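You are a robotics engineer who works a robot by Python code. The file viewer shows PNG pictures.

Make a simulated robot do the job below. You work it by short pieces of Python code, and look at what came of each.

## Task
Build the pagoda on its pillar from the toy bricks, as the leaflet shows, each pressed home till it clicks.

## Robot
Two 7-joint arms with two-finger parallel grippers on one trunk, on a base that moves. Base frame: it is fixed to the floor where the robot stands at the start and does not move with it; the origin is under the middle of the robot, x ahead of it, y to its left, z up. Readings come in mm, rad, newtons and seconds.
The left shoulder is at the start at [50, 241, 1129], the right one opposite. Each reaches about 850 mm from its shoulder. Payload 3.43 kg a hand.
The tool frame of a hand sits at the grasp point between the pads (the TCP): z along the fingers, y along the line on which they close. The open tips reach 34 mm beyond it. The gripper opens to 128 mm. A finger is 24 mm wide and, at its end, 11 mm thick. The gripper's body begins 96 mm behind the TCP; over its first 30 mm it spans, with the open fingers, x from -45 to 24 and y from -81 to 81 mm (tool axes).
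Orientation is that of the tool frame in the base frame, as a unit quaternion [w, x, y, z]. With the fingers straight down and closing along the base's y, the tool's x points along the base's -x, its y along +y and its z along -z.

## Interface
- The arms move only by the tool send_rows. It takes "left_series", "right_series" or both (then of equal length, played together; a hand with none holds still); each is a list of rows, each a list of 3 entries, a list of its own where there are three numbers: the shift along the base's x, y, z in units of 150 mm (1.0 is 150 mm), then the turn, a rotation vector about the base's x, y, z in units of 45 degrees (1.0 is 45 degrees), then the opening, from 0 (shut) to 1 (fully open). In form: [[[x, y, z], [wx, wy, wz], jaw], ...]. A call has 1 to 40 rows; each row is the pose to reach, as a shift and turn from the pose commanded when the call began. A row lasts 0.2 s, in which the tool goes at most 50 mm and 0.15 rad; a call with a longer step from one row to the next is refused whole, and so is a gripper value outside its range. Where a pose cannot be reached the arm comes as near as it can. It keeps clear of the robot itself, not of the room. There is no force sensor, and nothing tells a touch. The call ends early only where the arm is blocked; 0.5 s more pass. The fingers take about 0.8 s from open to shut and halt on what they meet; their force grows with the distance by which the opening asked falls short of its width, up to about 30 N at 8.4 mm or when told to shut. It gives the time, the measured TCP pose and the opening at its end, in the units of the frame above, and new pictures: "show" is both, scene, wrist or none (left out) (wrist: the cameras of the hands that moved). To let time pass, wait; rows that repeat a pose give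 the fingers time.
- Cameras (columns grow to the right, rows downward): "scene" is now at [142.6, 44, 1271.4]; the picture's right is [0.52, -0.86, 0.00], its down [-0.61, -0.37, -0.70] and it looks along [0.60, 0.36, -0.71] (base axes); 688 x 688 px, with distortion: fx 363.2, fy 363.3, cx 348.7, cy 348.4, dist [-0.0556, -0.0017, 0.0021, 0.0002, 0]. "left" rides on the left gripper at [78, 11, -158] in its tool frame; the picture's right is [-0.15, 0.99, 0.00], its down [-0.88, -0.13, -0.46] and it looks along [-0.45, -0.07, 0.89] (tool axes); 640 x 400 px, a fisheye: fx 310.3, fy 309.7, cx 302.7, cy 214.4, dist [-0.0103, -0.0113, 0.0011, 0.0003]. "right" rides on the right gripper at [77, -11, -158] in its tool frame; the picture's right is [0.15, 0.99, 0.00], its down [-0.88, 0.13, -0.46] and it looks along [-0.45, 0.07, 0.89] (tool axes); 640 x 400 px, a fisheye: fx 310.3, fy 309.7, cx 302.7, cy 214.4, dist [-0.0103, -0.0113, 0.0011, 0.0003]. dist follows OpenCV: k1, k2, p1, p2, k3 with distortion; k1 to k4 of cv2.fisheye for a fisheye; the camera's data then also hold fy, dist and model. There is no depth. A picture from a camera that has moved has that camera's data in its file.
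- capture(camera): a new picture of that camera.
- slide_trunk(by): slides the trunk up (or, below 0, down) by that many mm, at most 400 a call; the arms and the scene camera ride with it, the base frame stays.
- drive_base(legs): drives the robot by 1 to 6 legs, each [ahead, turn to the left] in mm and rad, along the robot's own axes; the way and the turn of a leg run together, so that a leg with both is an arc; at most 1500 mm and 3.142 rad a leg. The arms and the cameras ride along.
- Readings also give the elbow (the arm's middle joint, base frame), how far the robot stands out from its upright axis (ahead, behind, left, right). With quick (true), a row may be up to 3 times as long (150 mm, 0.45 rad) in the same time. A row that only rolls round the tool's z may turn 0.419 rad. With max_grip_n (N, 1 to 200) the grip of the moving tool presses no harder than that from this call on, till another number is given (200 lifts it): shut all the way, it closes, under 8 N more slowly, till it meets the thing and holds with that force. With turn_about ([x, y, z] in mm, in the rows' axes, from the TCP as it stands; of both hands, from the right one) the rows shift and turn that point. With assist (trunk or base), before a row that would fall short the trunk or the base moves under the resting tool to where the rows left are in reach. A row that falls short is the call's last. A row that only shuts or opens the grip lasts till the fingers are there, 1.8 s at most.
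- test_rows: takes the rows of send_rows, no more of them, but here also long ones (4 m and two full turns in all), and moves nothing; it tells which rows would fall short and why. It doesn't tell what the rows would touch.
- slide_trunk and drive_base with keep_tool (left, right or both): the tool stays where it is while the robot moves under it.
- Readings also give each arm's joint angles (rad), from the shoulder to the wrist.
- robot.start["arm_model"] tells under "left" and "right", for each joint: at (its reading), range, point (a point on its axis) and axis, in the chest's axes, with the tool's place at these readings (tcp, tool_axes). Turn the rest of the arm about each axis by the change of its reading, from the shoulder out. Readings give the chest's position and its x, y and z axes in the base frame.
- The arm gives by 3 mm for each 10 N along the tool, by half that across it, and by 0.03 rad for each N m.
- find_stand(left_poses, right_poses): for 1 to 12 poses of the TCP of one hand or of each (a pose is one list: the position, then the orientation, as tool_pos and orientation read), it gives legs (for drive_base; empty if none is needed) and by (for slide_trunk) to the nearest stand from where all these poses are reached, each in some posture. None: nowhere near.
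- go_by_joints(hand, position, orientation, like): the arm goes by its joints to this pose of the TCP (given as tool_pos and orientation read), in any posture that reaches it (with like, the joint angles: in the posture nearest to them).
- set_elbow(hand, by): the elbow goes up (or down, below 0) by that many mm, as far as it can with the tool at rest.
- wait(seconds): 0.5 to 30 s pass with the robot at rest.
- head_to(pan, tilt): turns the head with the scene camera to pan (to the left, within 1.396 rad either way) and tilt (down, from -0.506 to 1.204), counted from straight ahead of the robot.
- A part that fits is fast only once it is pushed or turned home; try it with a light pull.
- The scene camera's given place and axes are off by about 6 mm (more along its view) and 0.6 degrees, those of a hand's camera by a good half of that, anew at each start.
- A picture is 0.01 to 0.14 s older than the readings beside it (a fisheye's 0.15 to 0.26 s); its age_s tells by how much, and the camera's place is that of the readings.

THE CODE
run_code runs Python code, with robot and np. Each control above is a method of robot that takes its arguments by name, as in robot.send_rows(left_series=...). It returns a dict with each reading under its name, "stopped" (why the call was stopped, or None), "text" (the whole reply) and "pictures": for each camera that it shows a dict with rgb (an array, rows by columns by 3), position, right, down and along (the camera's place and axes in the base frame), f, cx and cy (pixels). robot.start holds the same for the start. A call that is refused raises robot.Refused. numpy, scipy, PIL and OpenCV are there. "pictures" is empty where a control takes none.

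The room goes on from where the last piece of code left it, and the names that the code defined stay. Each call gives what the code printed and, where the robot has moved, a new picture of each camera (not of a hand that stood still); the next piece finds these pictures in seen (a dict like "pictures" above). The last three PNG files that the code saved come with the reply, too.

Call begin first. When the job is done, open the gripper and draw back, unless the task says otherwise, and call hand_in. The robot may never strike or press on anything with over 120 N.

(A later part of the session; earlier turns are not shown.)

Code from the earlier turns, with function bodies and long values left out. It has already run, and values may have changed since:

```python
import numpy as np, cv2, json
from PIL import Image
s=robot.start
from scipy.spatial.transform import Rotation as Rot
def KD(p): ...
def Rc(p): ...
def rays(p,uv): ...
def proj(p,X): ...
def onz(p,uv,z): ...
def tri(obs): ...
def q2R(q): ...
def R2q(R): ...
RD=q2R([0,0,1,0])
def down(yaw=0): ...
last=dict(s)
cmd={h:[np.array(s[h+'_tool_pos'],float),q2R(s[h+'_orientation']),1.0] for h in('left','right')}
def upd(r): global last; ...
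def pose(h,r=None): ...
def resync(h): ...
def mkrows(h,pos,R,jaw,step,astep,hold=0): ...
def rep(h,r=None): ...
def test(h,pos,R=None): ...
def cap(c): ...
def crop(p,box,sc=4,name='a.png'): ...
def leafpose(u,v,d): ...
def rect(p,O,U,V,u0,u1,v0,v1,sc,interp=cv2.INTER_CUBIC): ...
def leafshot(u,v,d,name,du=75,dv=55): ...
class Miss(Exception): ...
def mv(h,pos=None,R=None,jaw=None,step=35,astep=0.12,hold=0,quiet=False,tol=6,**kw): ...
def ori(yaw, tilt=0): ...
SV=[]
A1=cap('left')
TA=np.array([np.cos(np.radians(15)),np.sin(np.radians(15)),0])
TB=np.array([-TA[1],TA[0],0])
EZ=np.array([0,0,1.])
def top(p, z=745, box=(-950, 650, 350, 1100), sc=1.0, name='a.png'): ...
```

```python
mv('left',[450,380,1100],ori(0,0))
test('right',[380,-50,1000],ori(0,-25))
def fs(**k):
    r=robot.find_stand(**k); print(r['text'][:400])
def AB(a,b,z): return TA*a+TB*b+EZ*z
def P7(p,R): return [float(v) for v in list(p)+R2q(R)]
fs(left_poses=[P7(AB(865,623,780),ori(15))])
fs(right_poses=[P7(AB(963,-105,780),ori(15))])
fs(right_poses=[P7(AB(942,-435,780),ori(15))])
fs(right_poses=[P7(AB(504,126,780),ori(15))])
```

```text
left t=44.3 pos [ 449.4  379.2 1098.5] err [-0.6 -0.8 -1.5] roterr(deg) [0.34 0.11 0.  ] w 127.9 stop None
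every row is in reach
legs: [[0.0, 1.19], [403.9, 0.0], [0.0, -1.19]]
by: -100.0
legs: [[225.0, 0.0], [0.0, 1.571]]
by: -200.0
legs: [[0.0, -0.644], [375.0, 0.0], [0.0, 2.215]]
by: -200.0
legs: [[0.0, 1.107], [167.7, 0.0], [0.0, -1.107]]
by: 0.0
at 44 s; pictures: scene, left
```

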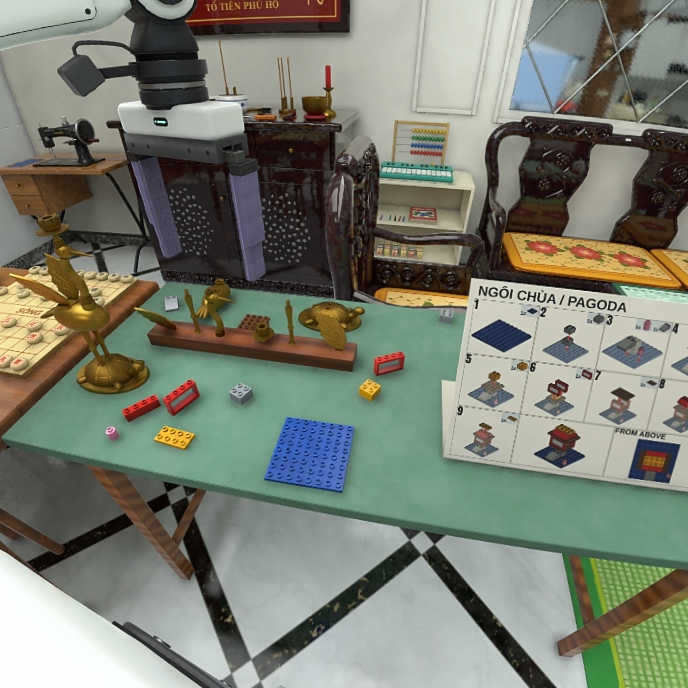

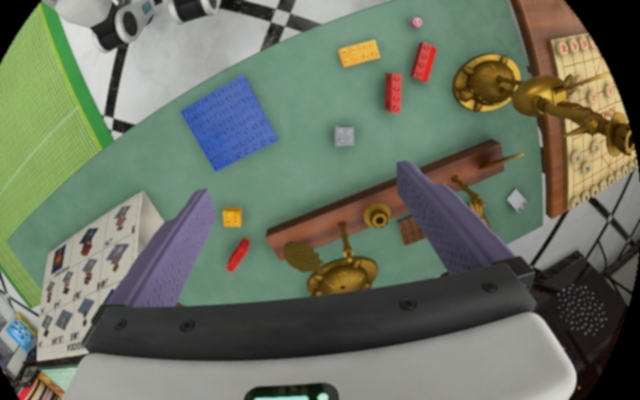

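```python
mv('right',[380,-50,1000],ori(0,-25))
robot.wait(seconds=0.5)
B1=cap('right'); crop(B1,(0,0,640,330),2,'a.png')
im=rect(B1,[0,0,0],-TB,TA,-900,900,-500,900,0.7); Image.fromarray(im).save('b.png')
print(last['text'])
```

```text
right t=46.3 pos [ 379.1  -50.  1001.8] err [-0.9  0.   1.8] roterr(deg) [-0.4   0.07  0.32] w 128.0 stop None
clock: 46.3
left_tool_pos: [449.7, 379.3, 1099.0]
left_orientation: [0.001, 0.0, 1.0, 0.002]
left_width: 127.9
left_joint angles: [-0.546, 2.239, 0.745, 1.515, 2.122, -1.674, 0.387]
left_elbow: [167.7, 473.5, 1293.1]
right_tool_pos: [379.1, -50.0, 1001.8]
right_orientation: [-0.217, -0.002, 0.976, -0.004]
right_width: 128.0
right_joint angles: [1.775, 0.304, -1.578, 1.464, -0.976, 1.813, -1.913]
right_elbow: [345.6, -315.6, 1189.1]
right joints allow a turn about the tool's z of: [5.411, -1.222]
trunk travel left (down, up): [-300.0, 101.0]
robot x, y, heading: [-0.9, -0.9, -0.001]
stands out: [534.0, 280.0, 547.0, 373.0]
chest position: [0.9, 0.0, 1128.7]
chest axes: [[1.0, 0.0, 0.0001], [0.0, 1.0, 0.0002], [-0.0001, -0.0002, 1.0]]
head pan, tilt: [0.45, 0.698]
at 47 s; pictures: scene, right, a.png, b.png
```

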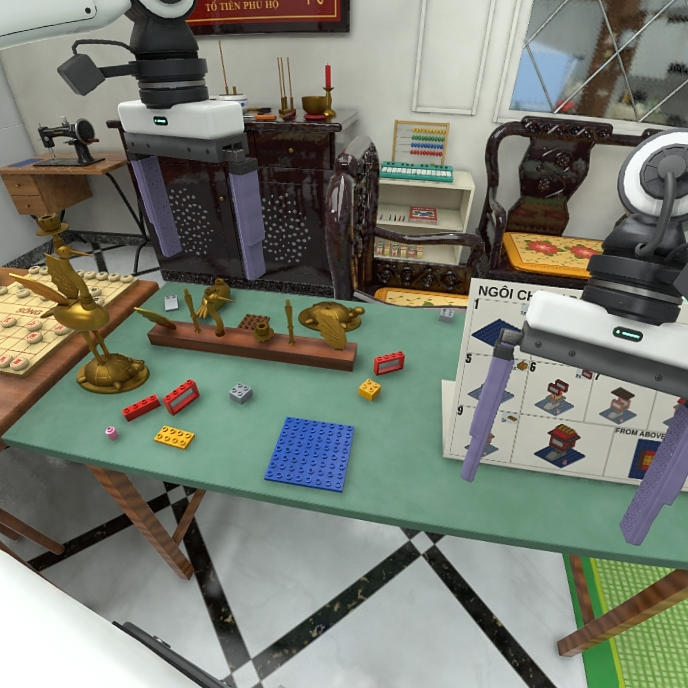

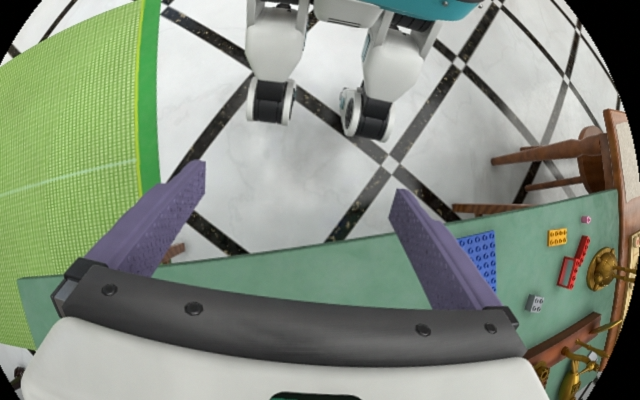

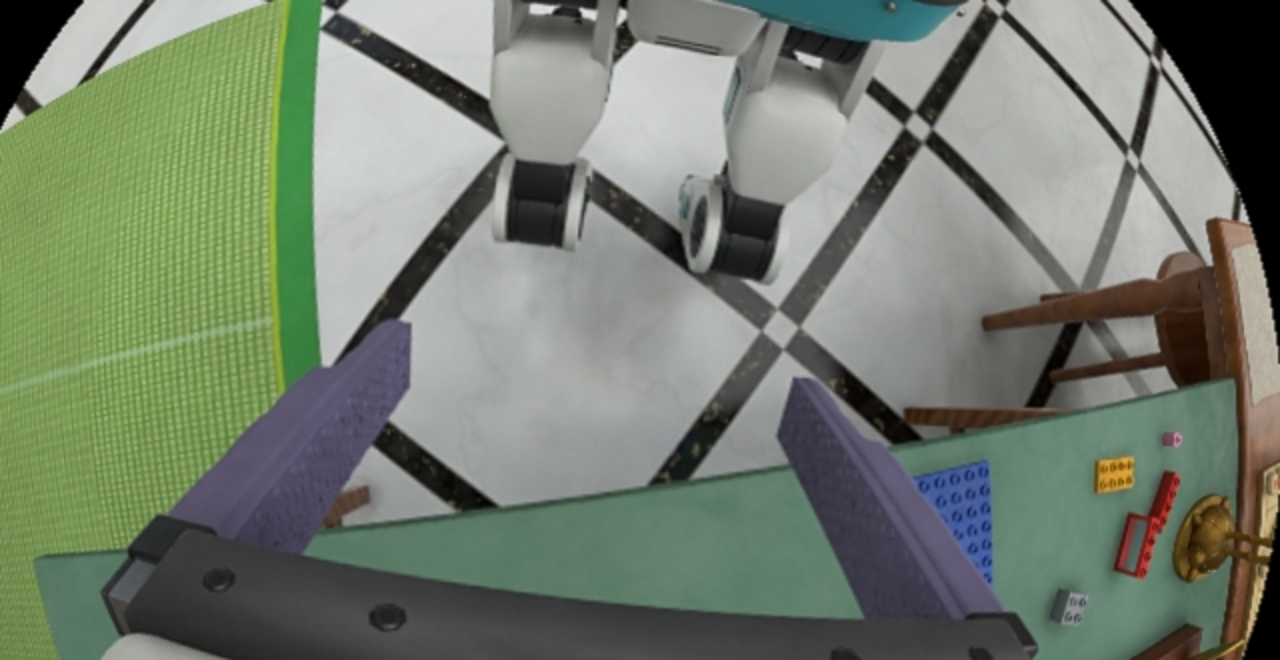

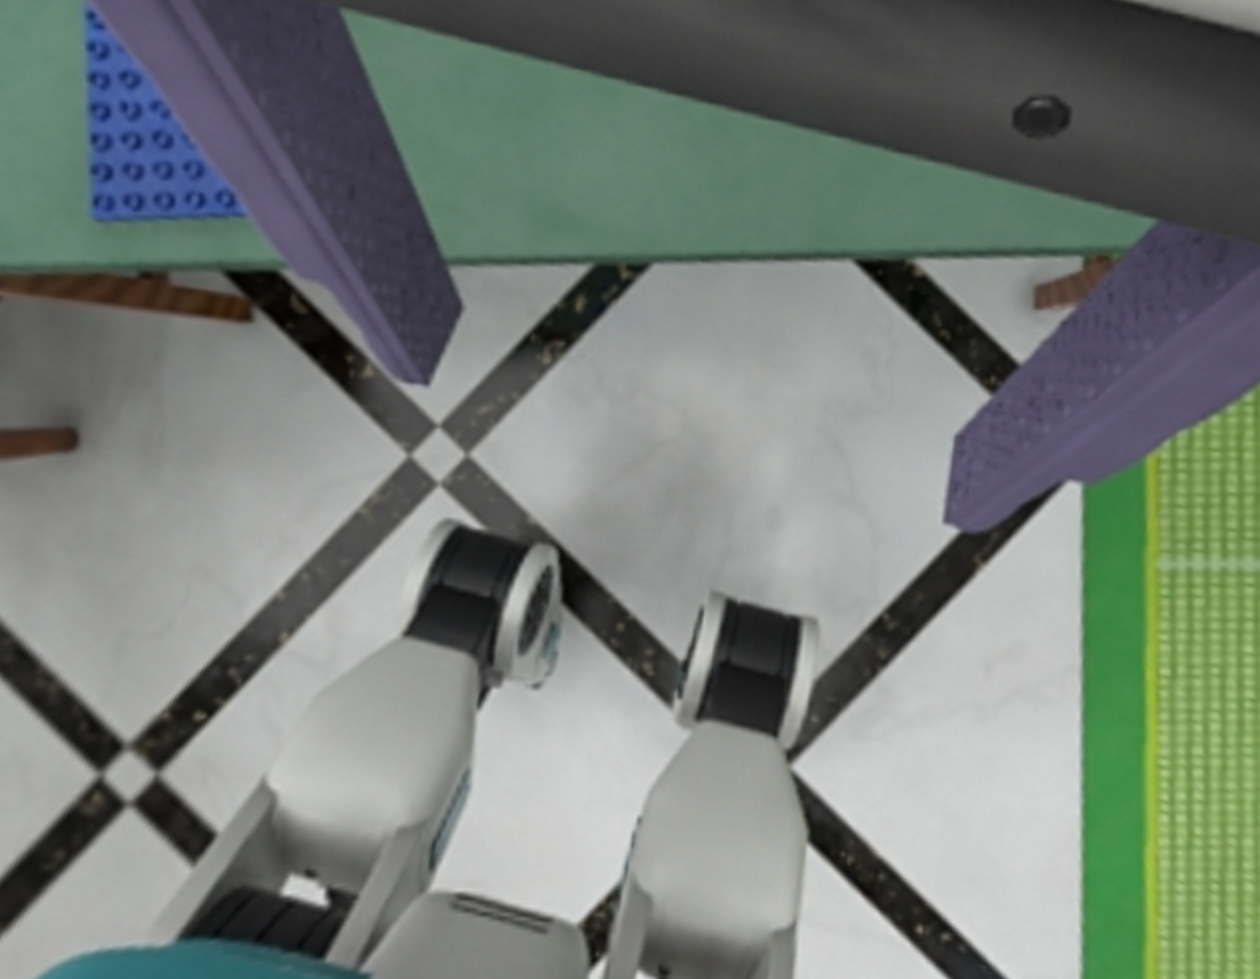

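```python
def ab(X):
    X=np.array(X,float); return np.stack([X@TA,X@TB,X[...,2]],-1)
Sx=seen['scene']; Lx=cap('left')
print('crane top',[ (ab(t[0]),t[1]) for t in [tri([(Sx,(48,218)),(Lx,(624,136))])]])
print('crane base',ab(onz(Sx,[(113,375)],745)))
print('chair top',ab(tri([(Sx,(365,140)),(A1,(403,290))])[0]))
AM=s['arm_model']
def fk(h,q):
    m=AM[h];R=np.eye(3);t=np.zeros(3);pts=[]
    for i in range(7):
        p=np.array(m['point'][i]);a=np.array(m['axis'][i]);a=a/np.linalg.norm(a)
        pts.append(R@p+t)
        Ri=Rot.from_rotvec(a*(q[i]-m['at'][i])).as_matrix()
        t=t+R@(p-Ri@p);R=R@Ri
    return np.array(pts),R@np.array(m['tcp'])+t,R@np.array(m['tool_axes']).T
def armpts(h,r=None):
    r=r or last
    C=np.array(r['chest axes']).T;c=np.array(r['chest position'])
    pts,tcp,R=fk(h,r[h+'_joint angles']); return pts@C.T+c,C@tcp+c
print(armpts('right'),last['right_tool_pos'],last['right_elbow'])
for nm,(a,b) in dict(slope=(865,623),p44=(831,369),p46=(815,-246),rs=(942,-435)).items():
    r=robot.find_stand(right_poses=[P7(AB(a,b,775),ori(15))]); print(nm,r['text'].replace('\n',' '))
```

```text
crane top [(array([ 571.59,  523.05, 1103.16]), [array([0.9, 0.3]), array([ 0.8, -0.6])])]
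crane base [[599.35 600.63 745.  ]]
chair top [1045.66  171.03 1095.16]
(array([[  50.9 , -176.7 , 1128.67],
       [  50.9 , -241.1 , 1128.66],
       [ 137.8 , -269.01, 1146.68],
       [ 346.36, -314.92, 1189.66],
       [ 402.07, -234.9 , 1200.57],
       [ 482.07,  -47.89, 1215.74],
       [ 458.92,  -48.28, 1165.85]]), array([ 382.69,  -49.69, 1001.69])) [379.1, -50.0, 1001.8] [345.6, -315.6, 1189.1]
slope legs: [[0.0, -1.571], [-525.0, 0.0], [0.0, 3.142]] by: -100.0
p44 legs: [[0.0, 1.374], [382.4, 0.0], [0.0, -0.326]] by: -100.0
p46 legs: [[0.0, 0.321], [237.2, 0.0], [0.0, 0.202]] by: 0.0
rs legs: [[0.0, -0.644], [375.0, 0.0], [0.0, 2.215]] by: -200.0
at 47 s; pictures: scene
```

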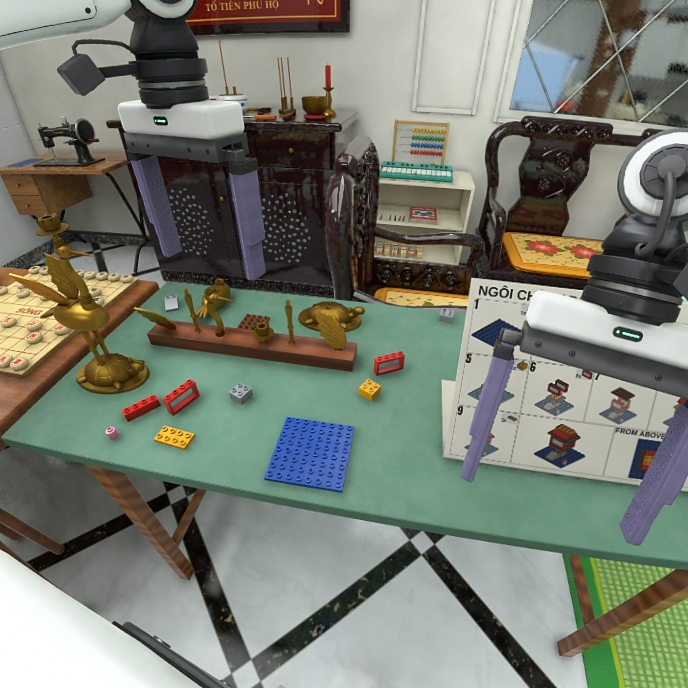

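```python
resync('left');resync('right')
test('left',[270,230,1080],ori(0,0))
test('right',[330,-230,1120],ori(-45,0))
mv('left',[270,230,1080],ori(0,0))
mv('right',[330,-230,1120],ori(-45,0))
print(last['text'])
```

```text
every row is in reach
every row is in reach
left t=48.7 pos [ 269.2  230.2 1079.9] err [-0.8  0.2 -0.1] roterr(deg) [ 0.34 -0.11  0.11] w 127.9 stop None
right t=50.7 pos [ 330.6 -231.3 1117.5] err [ 0.6 -1.3 -2.5] roterr(deg) [ 0.12 -0.3  -0.03] w 128.0 stop None
clock: 50.7
left_tool_pos: [269.0, 230.6, 1079.6]
left_orientation: [0.0, 0.0, 1.0, 0.001]
left_width: 127.9
left_joint angles: [-0.216, 2.206, 0.831, 2.293, 2.379, -1.517, 1.04]
left_elbow: [106.5, 481.7, 1316.5]
right_tool_pos: [330.6, -231.3, 1117.5]
right_orientation: [0.002, 0.383, 0.924, 0.002]
right_width: 128.0
right_joint angles: [2.211, 0.96, -1.527, 2.021, -0.974, 1.892, -1.183]
right_elbow: [207.1, -484.3, 1244.8]
right joints allow a turn about the tool's z of: [4.538, -1.745]
trunk travel left (down, up): [-300.0, 101.0]
robot x, y, heading: [-0.9, -0.9, -0.001]
stands out: [398.0, 280.0, 551.0, 545.0]
chest position: [-0.1, 0.4, 1130.0]
chest axes: [[1.0, 0.0, -0.0001], [0.0, 1.0, 0.0], [0.0001, 0.0, 1.0]]
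head pan, tilt: [0.45, 0.698]
at 51 s; pictures: scene, right, left
```

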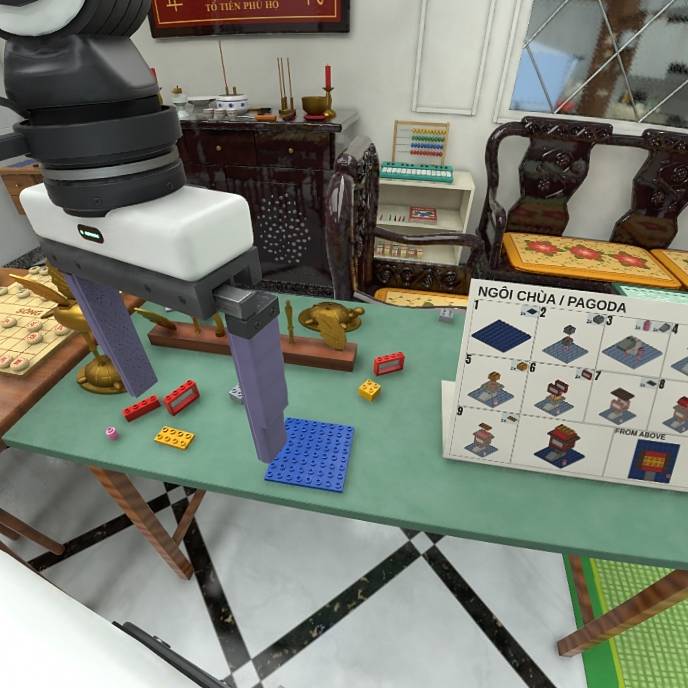

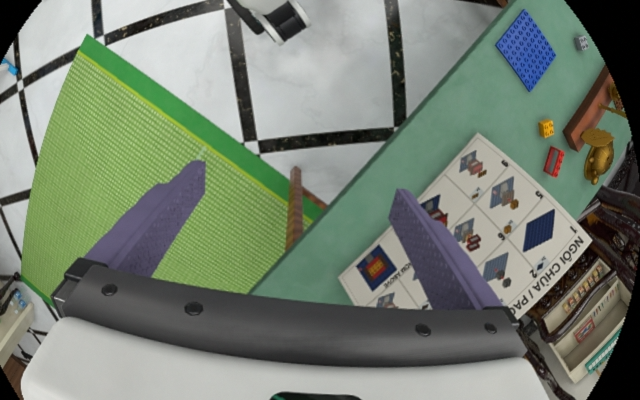

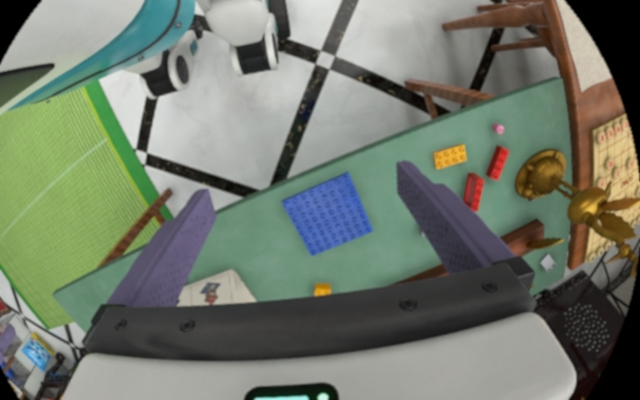

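```python
def base():
    x,y,h=last['robot x, y, heading']; return ab([x,y,0])[:2],np.degrees(h)-15
def drive(legs,**k):
    r=upd(robot.drive_base(legs=legs,**k)); resync('left');resync('right')
    extra=[l for l in r['text'].split('\n') if not l.split(':')[0] in r and 'joints allow' not in l]
    print('base(a,b),heading',base(),r['stopped'],extra); return r
drive([[0,-0.56],[300,0]])
assert not last['stopped']
drive([[0,np.radians(105)-last['robot x, y, heading'][2]]])
r=upd(robot.head_to(pan=-0.6,tilt=0.7))
print(last['text'])
```

```text
base(a,b),heading (array([ 199.95, -220.88]), np.float64(-47.31481964537843)) None []
base(a,b),heading (array([ 200.57, -219.7 ]), np.float64(89.85127650894066)) None []
clock: 62.0
left_tool_pos: [-39.2, 41.4, 1078.5]
left_orientation: [0.002, 0.792, -0.611, 0.002]
left_width: 127.9
left_joint angles: [-0.22, 2.208, 0.827, 2.288, 2.381, -1.515, 1.035]
left_elbow: [-241.8, -181.9, 1317.4]
right_tool_pos: [390.9, 218.1, 1118.0]
right_orientation: [0.0, -0.498, 0.867, 0.001]
right_width: 128.0
right_joint angles: [2.208, 0.956, -1.527, 2.019, -0.974, 1.894, -1.183]
right_elbow: [668.3, 157.2, 1245.2]
trunk travel left (down, up): [-301.0, 100.0]
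robot x, y, heading: [250.6, -160.3, 1.83]
stands out: [398.0, 280.0, 551.0, 544.0]
chest position: [252.2, -159.9, 1129.7]
chest axes: [[-0.2531, 0.9675, 0.0], [-0.9675, -0.2531, 0.0], [0.0, 0.0, 1.0]]
head pan, tilt: [-0.6, 0.698]
at 62 s; pictures: scene, right, left
```

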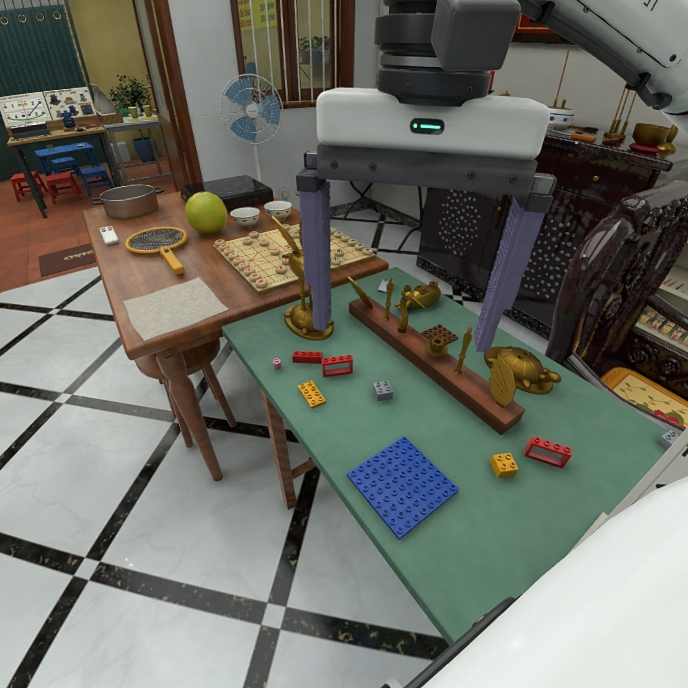

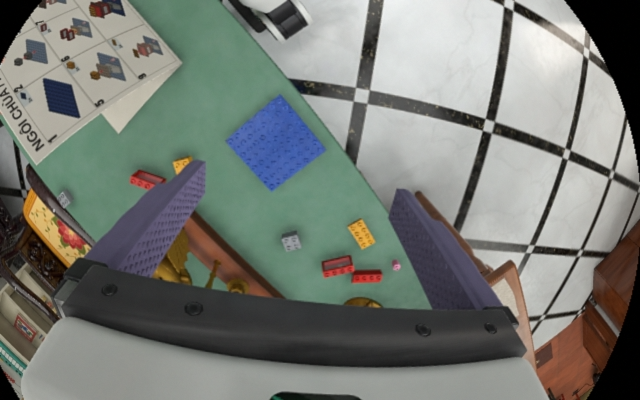

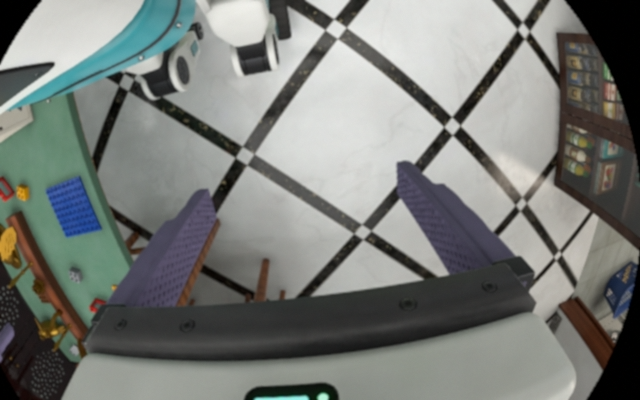

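```python
def T(yaw=0,tilt=0,roll=0):  # yaw in table coordinates
    return Rot.from_euler('z',15+yaw,degrees=True)*Rot.from_euler('y',-tilt,degrees=True)*Rot.from_euler('x',roll,degrees=True)*RD
def arm(h='right'):
    pts,tcp=armpts(h); print('elbow',ab(pts[3]),'wrist',ab(pts[5]),'q',last[h+'_joint angles'],'chest z',last['chest position'][2])
def go(a,b,z,R=None,h='right',**k):
    resync(h)
    if R is None: R=want[h]
    want[h]=R
    return mv(h,AB(a,b,z),R,**k)
want={h:cmd[h][1] for h in cmd}
mv('right',cmd['right'][0]+[20,0,0])
go(520,126,1000,T(0)); arm()
go(520,126,850,T(0)); arm()
def shot(h='right',w=0.5):
    r=upd(robot.wait(seconds=w)); p=dict(cap(h)); p['tp'],p['tR']=pose(h); p['hand']=h; p['w']=r[h+'_width']; return p
C0=shot(); crop(C0,(150,0,470,260),5)
```

```text
right t=62.6 pos [ 410.7  216.6 1118. ] err [ 0.1 -1.7  0. ] roterr(deg) [0.1  0.06 0.  ] w 128.0 stop None
right t=65.0 pos [ 469.9  258.3 1000.6] err [0.23 2.01 0.6 ] roterr(deg) [-0.14  0.21 -0.05] w 128.0 stop None
elbow [ 735.1   -75.1  1177.32] wrist [ 521.7   128.21 1236.76] q [2.056, 1.276, -1.73, 2.142, -1.281, 1.749, -0.695] chest z 1129.4
right t=66.6 pos [470.2 256.1 848.1] err [ 0.53 -0.19 -1.9 ] roterr(deg) [ 0.24 -0.08 -0.05] w 128.0 stop None
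elbow [ 737.75  -74.46 1141.21] wrist [ 519.59  124.41 1084.08] q [1.744, 1.302, -1.936, 2.208, -1.655, 1.386, -0.672] chest z 1131.0
at 67 s; pictures: scene, right, a.png
```

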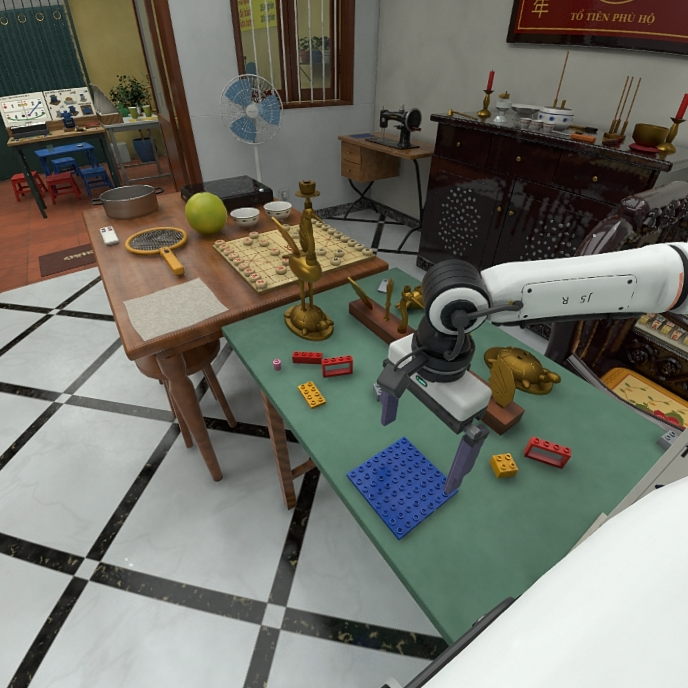

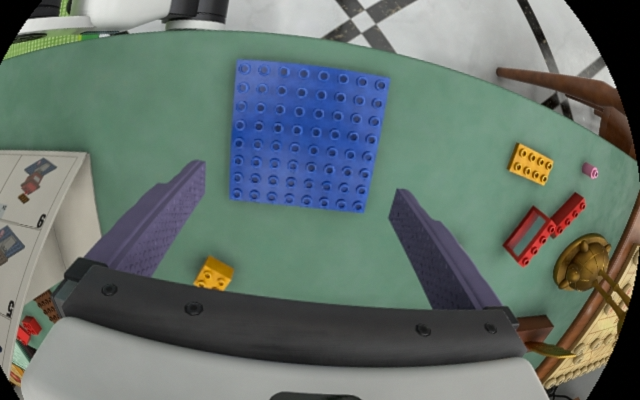

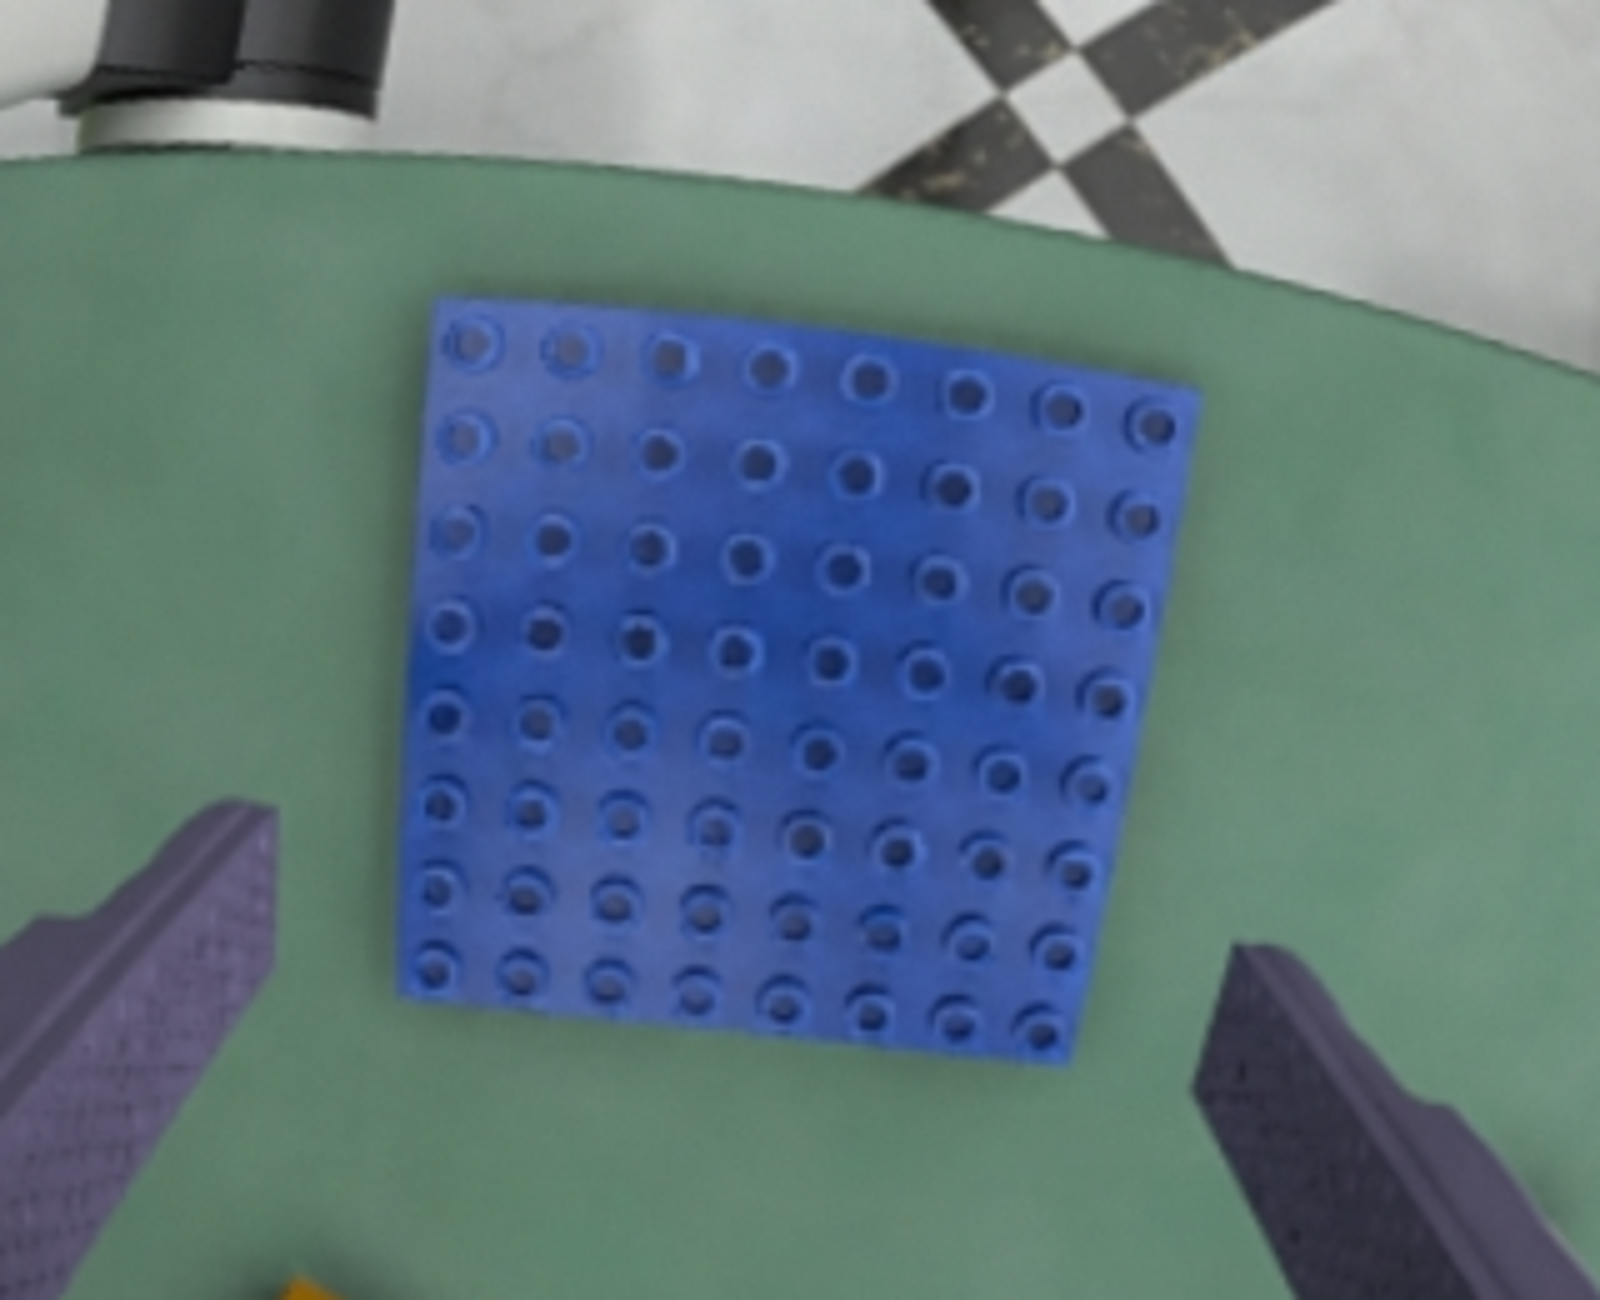

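```python
def seg(p,q,n): return np.linspace(np.array(p,float),np.array(q,float),n)
OBS={'leaflet':np.vstack([seg([543+140*t,-97,738+267*t],[543+140*t,-517,738+267*t],22) for t in np.linspace(0,1,15)]),
     'crane':np.vstack([seg([599,600,740],[595,585,920],10),seg([595,585,920],[572,523,1103],10)]),
     'chair':np.vstack([seg([1045,171,1095],[1500,171,1095],10),seg([1030,171,700],[1045,171,1095],10)])}
def handpts(p,R):
    # spheres (centre in tool frame, radius)
    L=[([0,y,-135],45) for y in(-60,-30,0,30,60)]+[([0,0,z],50) for z in(-170,-200,-236)]+[([85,-11,-175],40)]
    return np.array([p+R.apply(c) for c,_ in L]),np.array([r for _,r in L])
def clear(h='right',pr=True):
    pts,tcp=armpts(h);c,rr=handpts(*pose(h))
    A=np.vstack([seg(pts[1],pts[3],10),seg(pts[3],pts[5],10)]);ra=np.r_[[60]*9,68,68,[50]*9]
    C=ab(np.vstack([A,c]));rr=np.r_[ra,rr];out={}
    for k,O in OBS.items(): out[k]=int((np.linalg.norm(C[:,None]-O[None],axis=2)-rr[:,None]).min())
    if pr: print('clear',out,'elbow',ab(pts[3]).round(),'q',last[h+'_joint angles'])
    return out
clear()
r=upd(robot.set_elbow(hand='right',by=60)); resync('right'); clear()
PC=np.array([504,126.])
def look(c,z,yaw,tilt=0,roll=0,off=10,**k):
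    # put point c=(a,b) on the table near the tool axis
    R=T(yaw,tilt,roll);zax=R.apply([0,0,1]);xax=R.apply([1,0,0])
    P=AB(c[0],c[1],742)-xax*off;P=P-zax*((742-z)/zax[2])
    a,b,zz=ab(P);go(a,b,zz,R,quiet=True,**k)
CAL=[C0]
for z,yaw,tilt,roll,off in [(815,0,0,0,30),(900,0,0,0,10),(840,45,0,0,30),(840,90,0,0,30),(840,45,20,0,30),(840,0,20,0,25),(840,0,-15,0,25)]:
    look(PC,z,yaw,tilt,roll,off); CAL.append(shot()); clear()
```

```text
clear {'leaflet': 74, 'crane': 316, 'chair': 327} elbow [ 738.  -74. 1141.] q [1.745, 1.302, -1.934, 2.208, -1.655, 1.386, -0.672]
clear {'leaflet': 117, 'crane': 316, 'chair': 340} elbow [ 725.  -62. 1197.] q [2.238, 1.176, -2.51, 2.208, -1.559, 1.182, -0.663]
clear {'leaflet': 100, 'crane': 326, 'chair': 332} elbow [ 732.  -65. 1174.] q [2.087, 1.225, -2.449, 2.169, -1.651, 1.157, -0.689]
clear {'leaflet': 98, 'crane': 304, 'chair': 333} elbow [ 737.  -75. 1172.] q [2.084, 1.272, -2.115, 2.229, -1.489, 1.443, -0.667]
clear {'leaflet': 90, 'crane': 321, 'chair': 325} elbow [ 730.  -54. 1162.] q [1.957, 1.211, -2.196, 2.117, -1.597, 1.285, -1.491]
clear {'leaflet': 97, 'crane': 324, 'chair': 323} elbow [ 720.  -34. 1166.] q [1.929, 1.136, -2.171, 2.105, -1.578, 1.262, -2.224]
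clear {'leaflet': 100, 'crane': 391, 'chair': 323} elbow [ 712.  -22. 1166.] q [1.904, 1.094, -2.18, 2.459, -2.021, 1.452, -0.958]
clear {'leaflet': 119, 'crane': 339, 'chair': 333} elbow [ 678.   26. 1167.] q [1.826, 0.909, -2.066, 2.238, -1.723, 1.58, -0.265]
clear {'leaflet': 60, 'crane': 317, 'chair': 351} elbow [ 751. -132. 1125.] q [1.784, 1.497, -2.011, 2.047, -1.428, 1.23, -1.084]
at 83 s; pictures: scene, right
```

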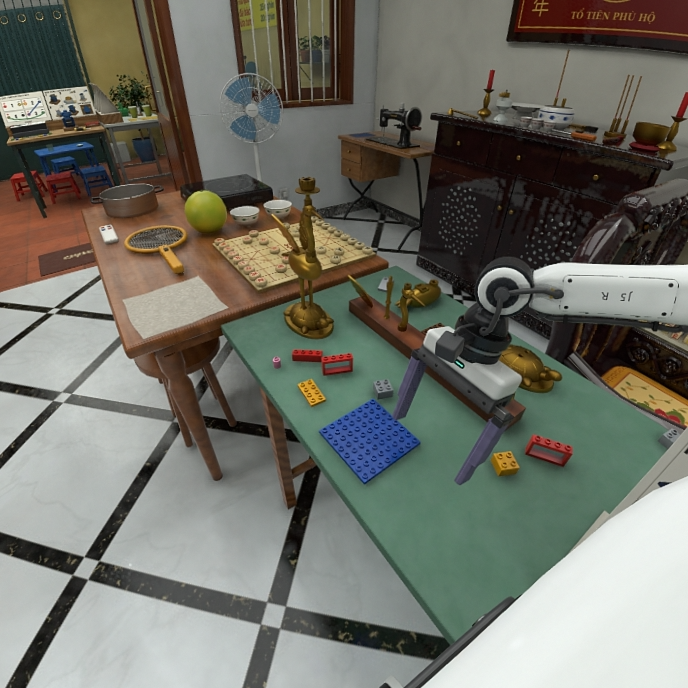

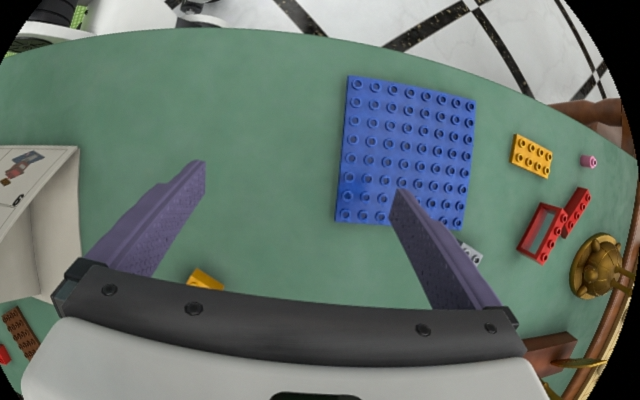

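```python
for p in CAL: print(ab(p['tp']),ab(p['position']))
ims=[p['rgb'] for p in CAL]
Image.fromarray(np.vstack([np.hstack(ims[i:i+2]) for i in range(0,8,2)])).save('a.png')
print(last['text'])
```

```text
[520.39 125.8  848.5 ] [ 443.69  112.71 1006.8 ]
[532.49 125.35 816.6 ] [456.39 113.34 973.8 ]
[514.92 125.09 900.5 ] [ 437.44  113.34 1056.1 ]
[526.06 148.51 840.  ] [478.77  84.46 995.7 ]
[504.25 154.04 838.9 ] [516.1   76.95 998.  ]
[497.69 123.39 850.5 ] [416.    22.91 972.4 ]
[492.88 122.82 849.2 ] [365.13 111.6  970.1 ]
[554.49 128.26 832.8 ] [ 521.29  116.03 1005.6 ]
clock: 82.6
left_tool_pos: [-39.2, 41.4, 1078.5]
left_orientation: [0.002, 0.792, -0.611, 0.002]
left_width: 127.9
left_joint angles: [-0.216, 2.21, 0.834, 2.278, 2.389, -1.527, 1.031]
left_elbow: [-241.5, -180.7, 1311.8]
right_tool_pos: [502.4, 267.4, 832.8]
right_orientation: [-0.129, -0.129, 0.983, -0.016]
right_width: 128.0
right_joint angles: [1.784, 1.497, -2.011, 2.047, -1.428, 1.23, -1.084]
right_elbow: [759.6, 64.0, 1127.9]
trunk travel left (down, up): [-297.0, 104.0]
robot x, y, heading: [250.6, -160.3, 1.83]
stands out: [432.0, 280.0, 550.0, 611.0]
chest position: [251.9, -161.1, 1125.0]
chest axes: [[-0.253, 0.9675, 0.0], [-0.9675, -0.253, 0.0], [0.0, 0.0, 1.0]]
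head pan, tilt: [-0.6, 0.698]
at 83 s; pictures: a.png
```

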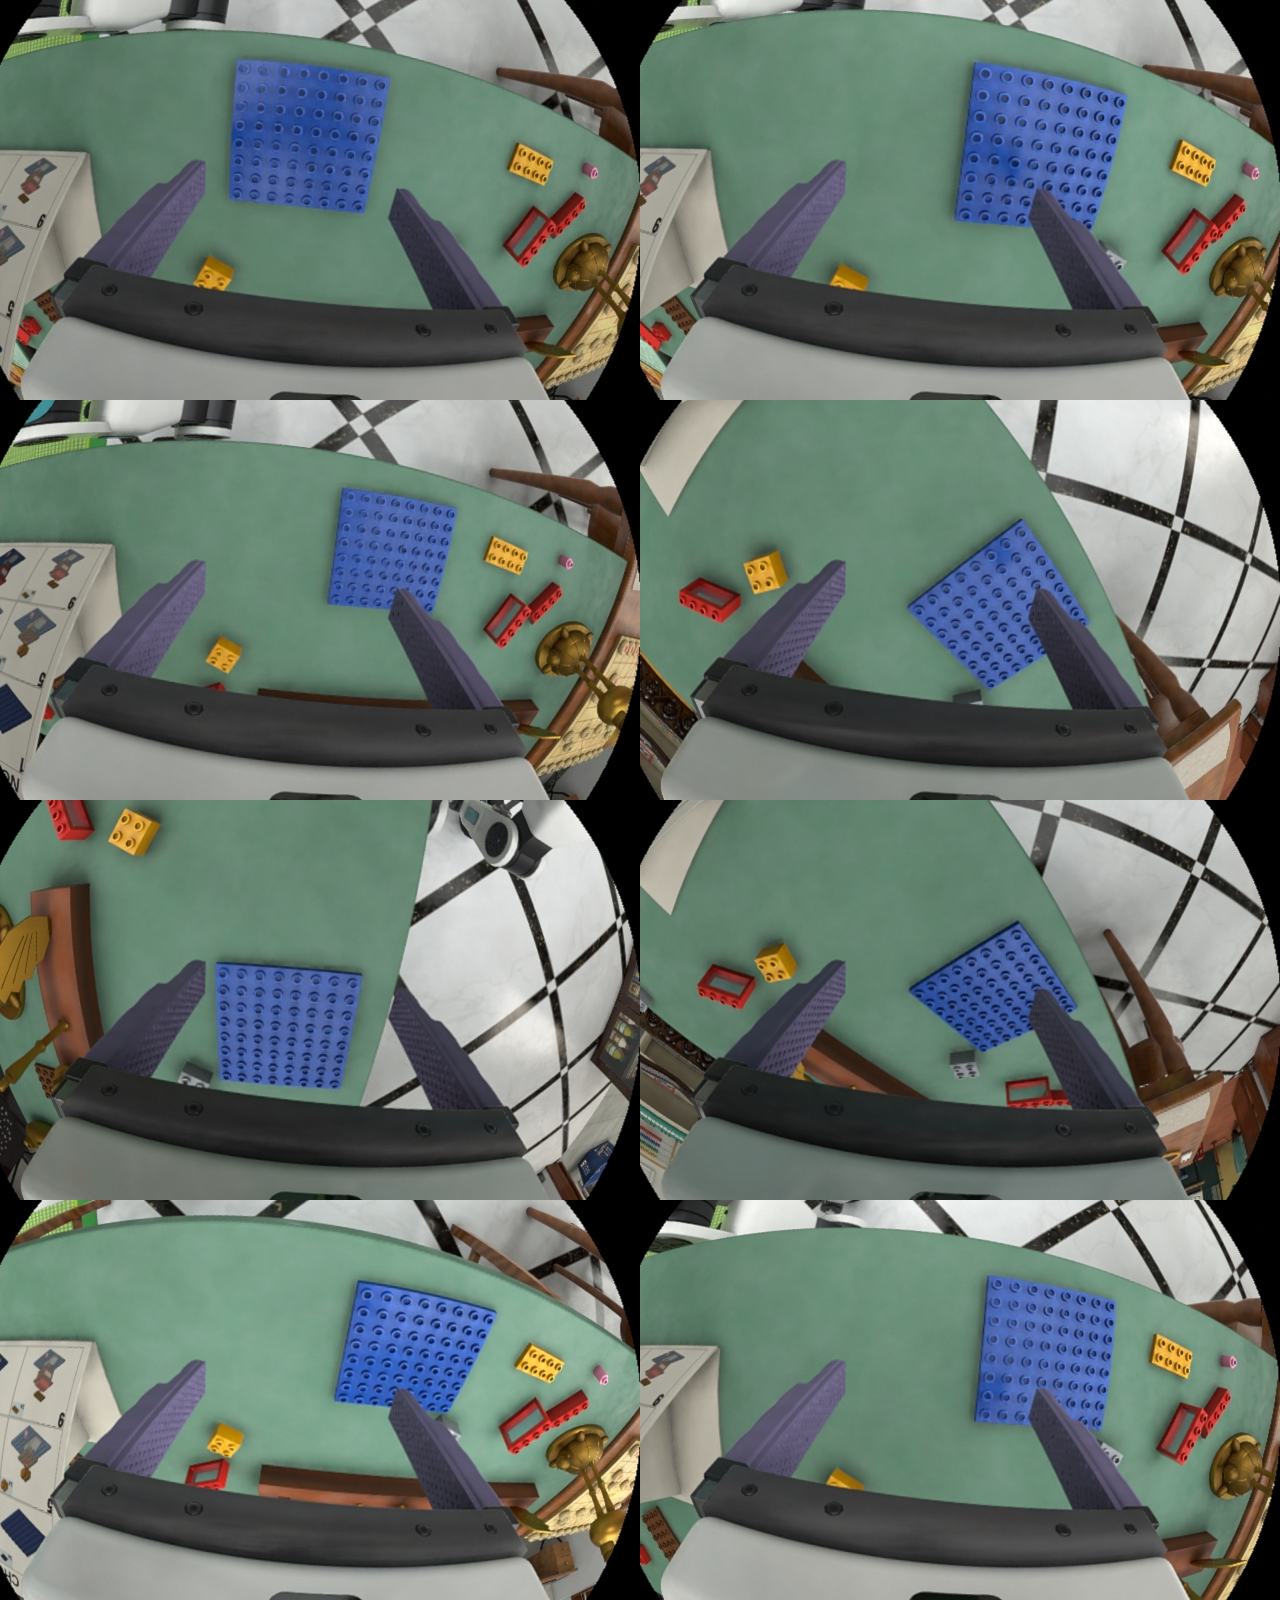

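```python
print(ab(onz(CAL[2],[(343,88),(457,107),(328,204)],742)))
PC=np.array([503,208.])
for z,yaw,tilt,roll,off in [(830,0,0,0,30),(830,-45,0,0,30),(830,-90,0,0,30),(850,-135,0,0,30),(850,-90,-12,0,30),(850,-45,20,0,30),(850,0,25,0,25),(850,0,0,18,30),(850,45,0,0,30),(830,90,0,0,35),(850,90,25,0,30),(930,45,0,0,20),(810,0,0,0,35)]:
    look(PC,z,yaw,tilt,roll,off); CAL.append(shot()); c=clear()
    assert min(c.values())>35
ims=[p['rgb'][:300] for p in CAL[8:20]]
Image.fromarray(np.vstack([np.hstack(ims[i:i+3]) for i in range(0,12,3)])).save('a.png')
```

```text
[[451.46 156.39 742.  ]
 [442.28 284.33 742.  ]
 [580.19 163.96 742.  ]]
clear {'leaflet': 89, 'crane': 243, 'chair': 318} elbow [ 712.  -18. 1149.] q [1.747, 1.096, -2.004, 1.857, -1.566, 1.281, -0.833]
clear {'leaflet': 87, 'crane': 280, 'chair': 318} elbow [ 719.  -30. 1150.] q [1.77, 1.141, -2.019, 1.969, -1.599, 1.295, 0.019]
clear {'leaflet': 90, 'crane': 247, 'chair': 318} elbow [ 713.  -20. 1150.] q [1.738, 1.105, -1.986, 2.005, -1.613, 1.302, 0.885]
clear {'leaflet': 101, 'crane': 242, 'chair': 321} elbow [ 702.   -3. 1157.] q [1.77, 1.04, -1.963, 1.997, -1.567, 1.33, 1.714]
clear {'leaflet': 74, 'crane': 297, 'chair': 325} elbow [ 738.  -71. 1143.] q [1.84, 1.29, -2.065, 2.285, -1.854, 1.23, 1.033]
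clear {'leaflet': 144, 'crane': 222, 'chair': 359} elbow [ 637.   66. 1172.] q [1.803, 0.724, -2.035, 1.63, -1.388, 1.602, 0.052]
clear {'leaflet': 157, 'crane': 275, 'chair': 376} elbow [ 620.   77. 1186.] q [1.85, 0.653, -2.087, 1.883, -1.63, 1.587, -0.398]
clear {'leaflet': 69, 'crane': 307, 'chair': 339} elbow [ 747. -103. 1137.] q [1.895, 1.395, -2.108, 2.283, -1.932, 1.175, -0.618]
clear {'leaflet': 106, 'crane': 246, 'chair': 324} elbow [ 700.   -4. 1166.] q [1.861, 1.026, -2.07, 1.798, -1.475, 1.293, -1.644]
clear {'leaflet': 116, 'crane': 239, 'chair': 328} elbow [ 684.   23. 1164.] q [1.778, 0.932, -2.056, 1.735, -1.494, 1.239, -2.384]
clear {'leaflet': 79, 'crane': 367, 'chair': 331} elbow [ 742.  -85. 1148.] q [1.857, 1.332, -2.105, 2.365, -2.122, 1.143, -1.983]
clear {'leaflet': 120, 'crane': 237, 'chair': 330} elbow [ 704.  -11. 1189.] q [1.953, 1.045, -1.943, 1.845, -1.403, 1.487, -1.602]
clear {'leaflet': 93, 'crane': 249, 'chair': 320} elbow [ 709.  -15. 1154.] q [1.808, 1.075, -2.128, 1.841, -1.557, 1.208, -0.846]
at 112 s; pictures: scene, right, a.png
```

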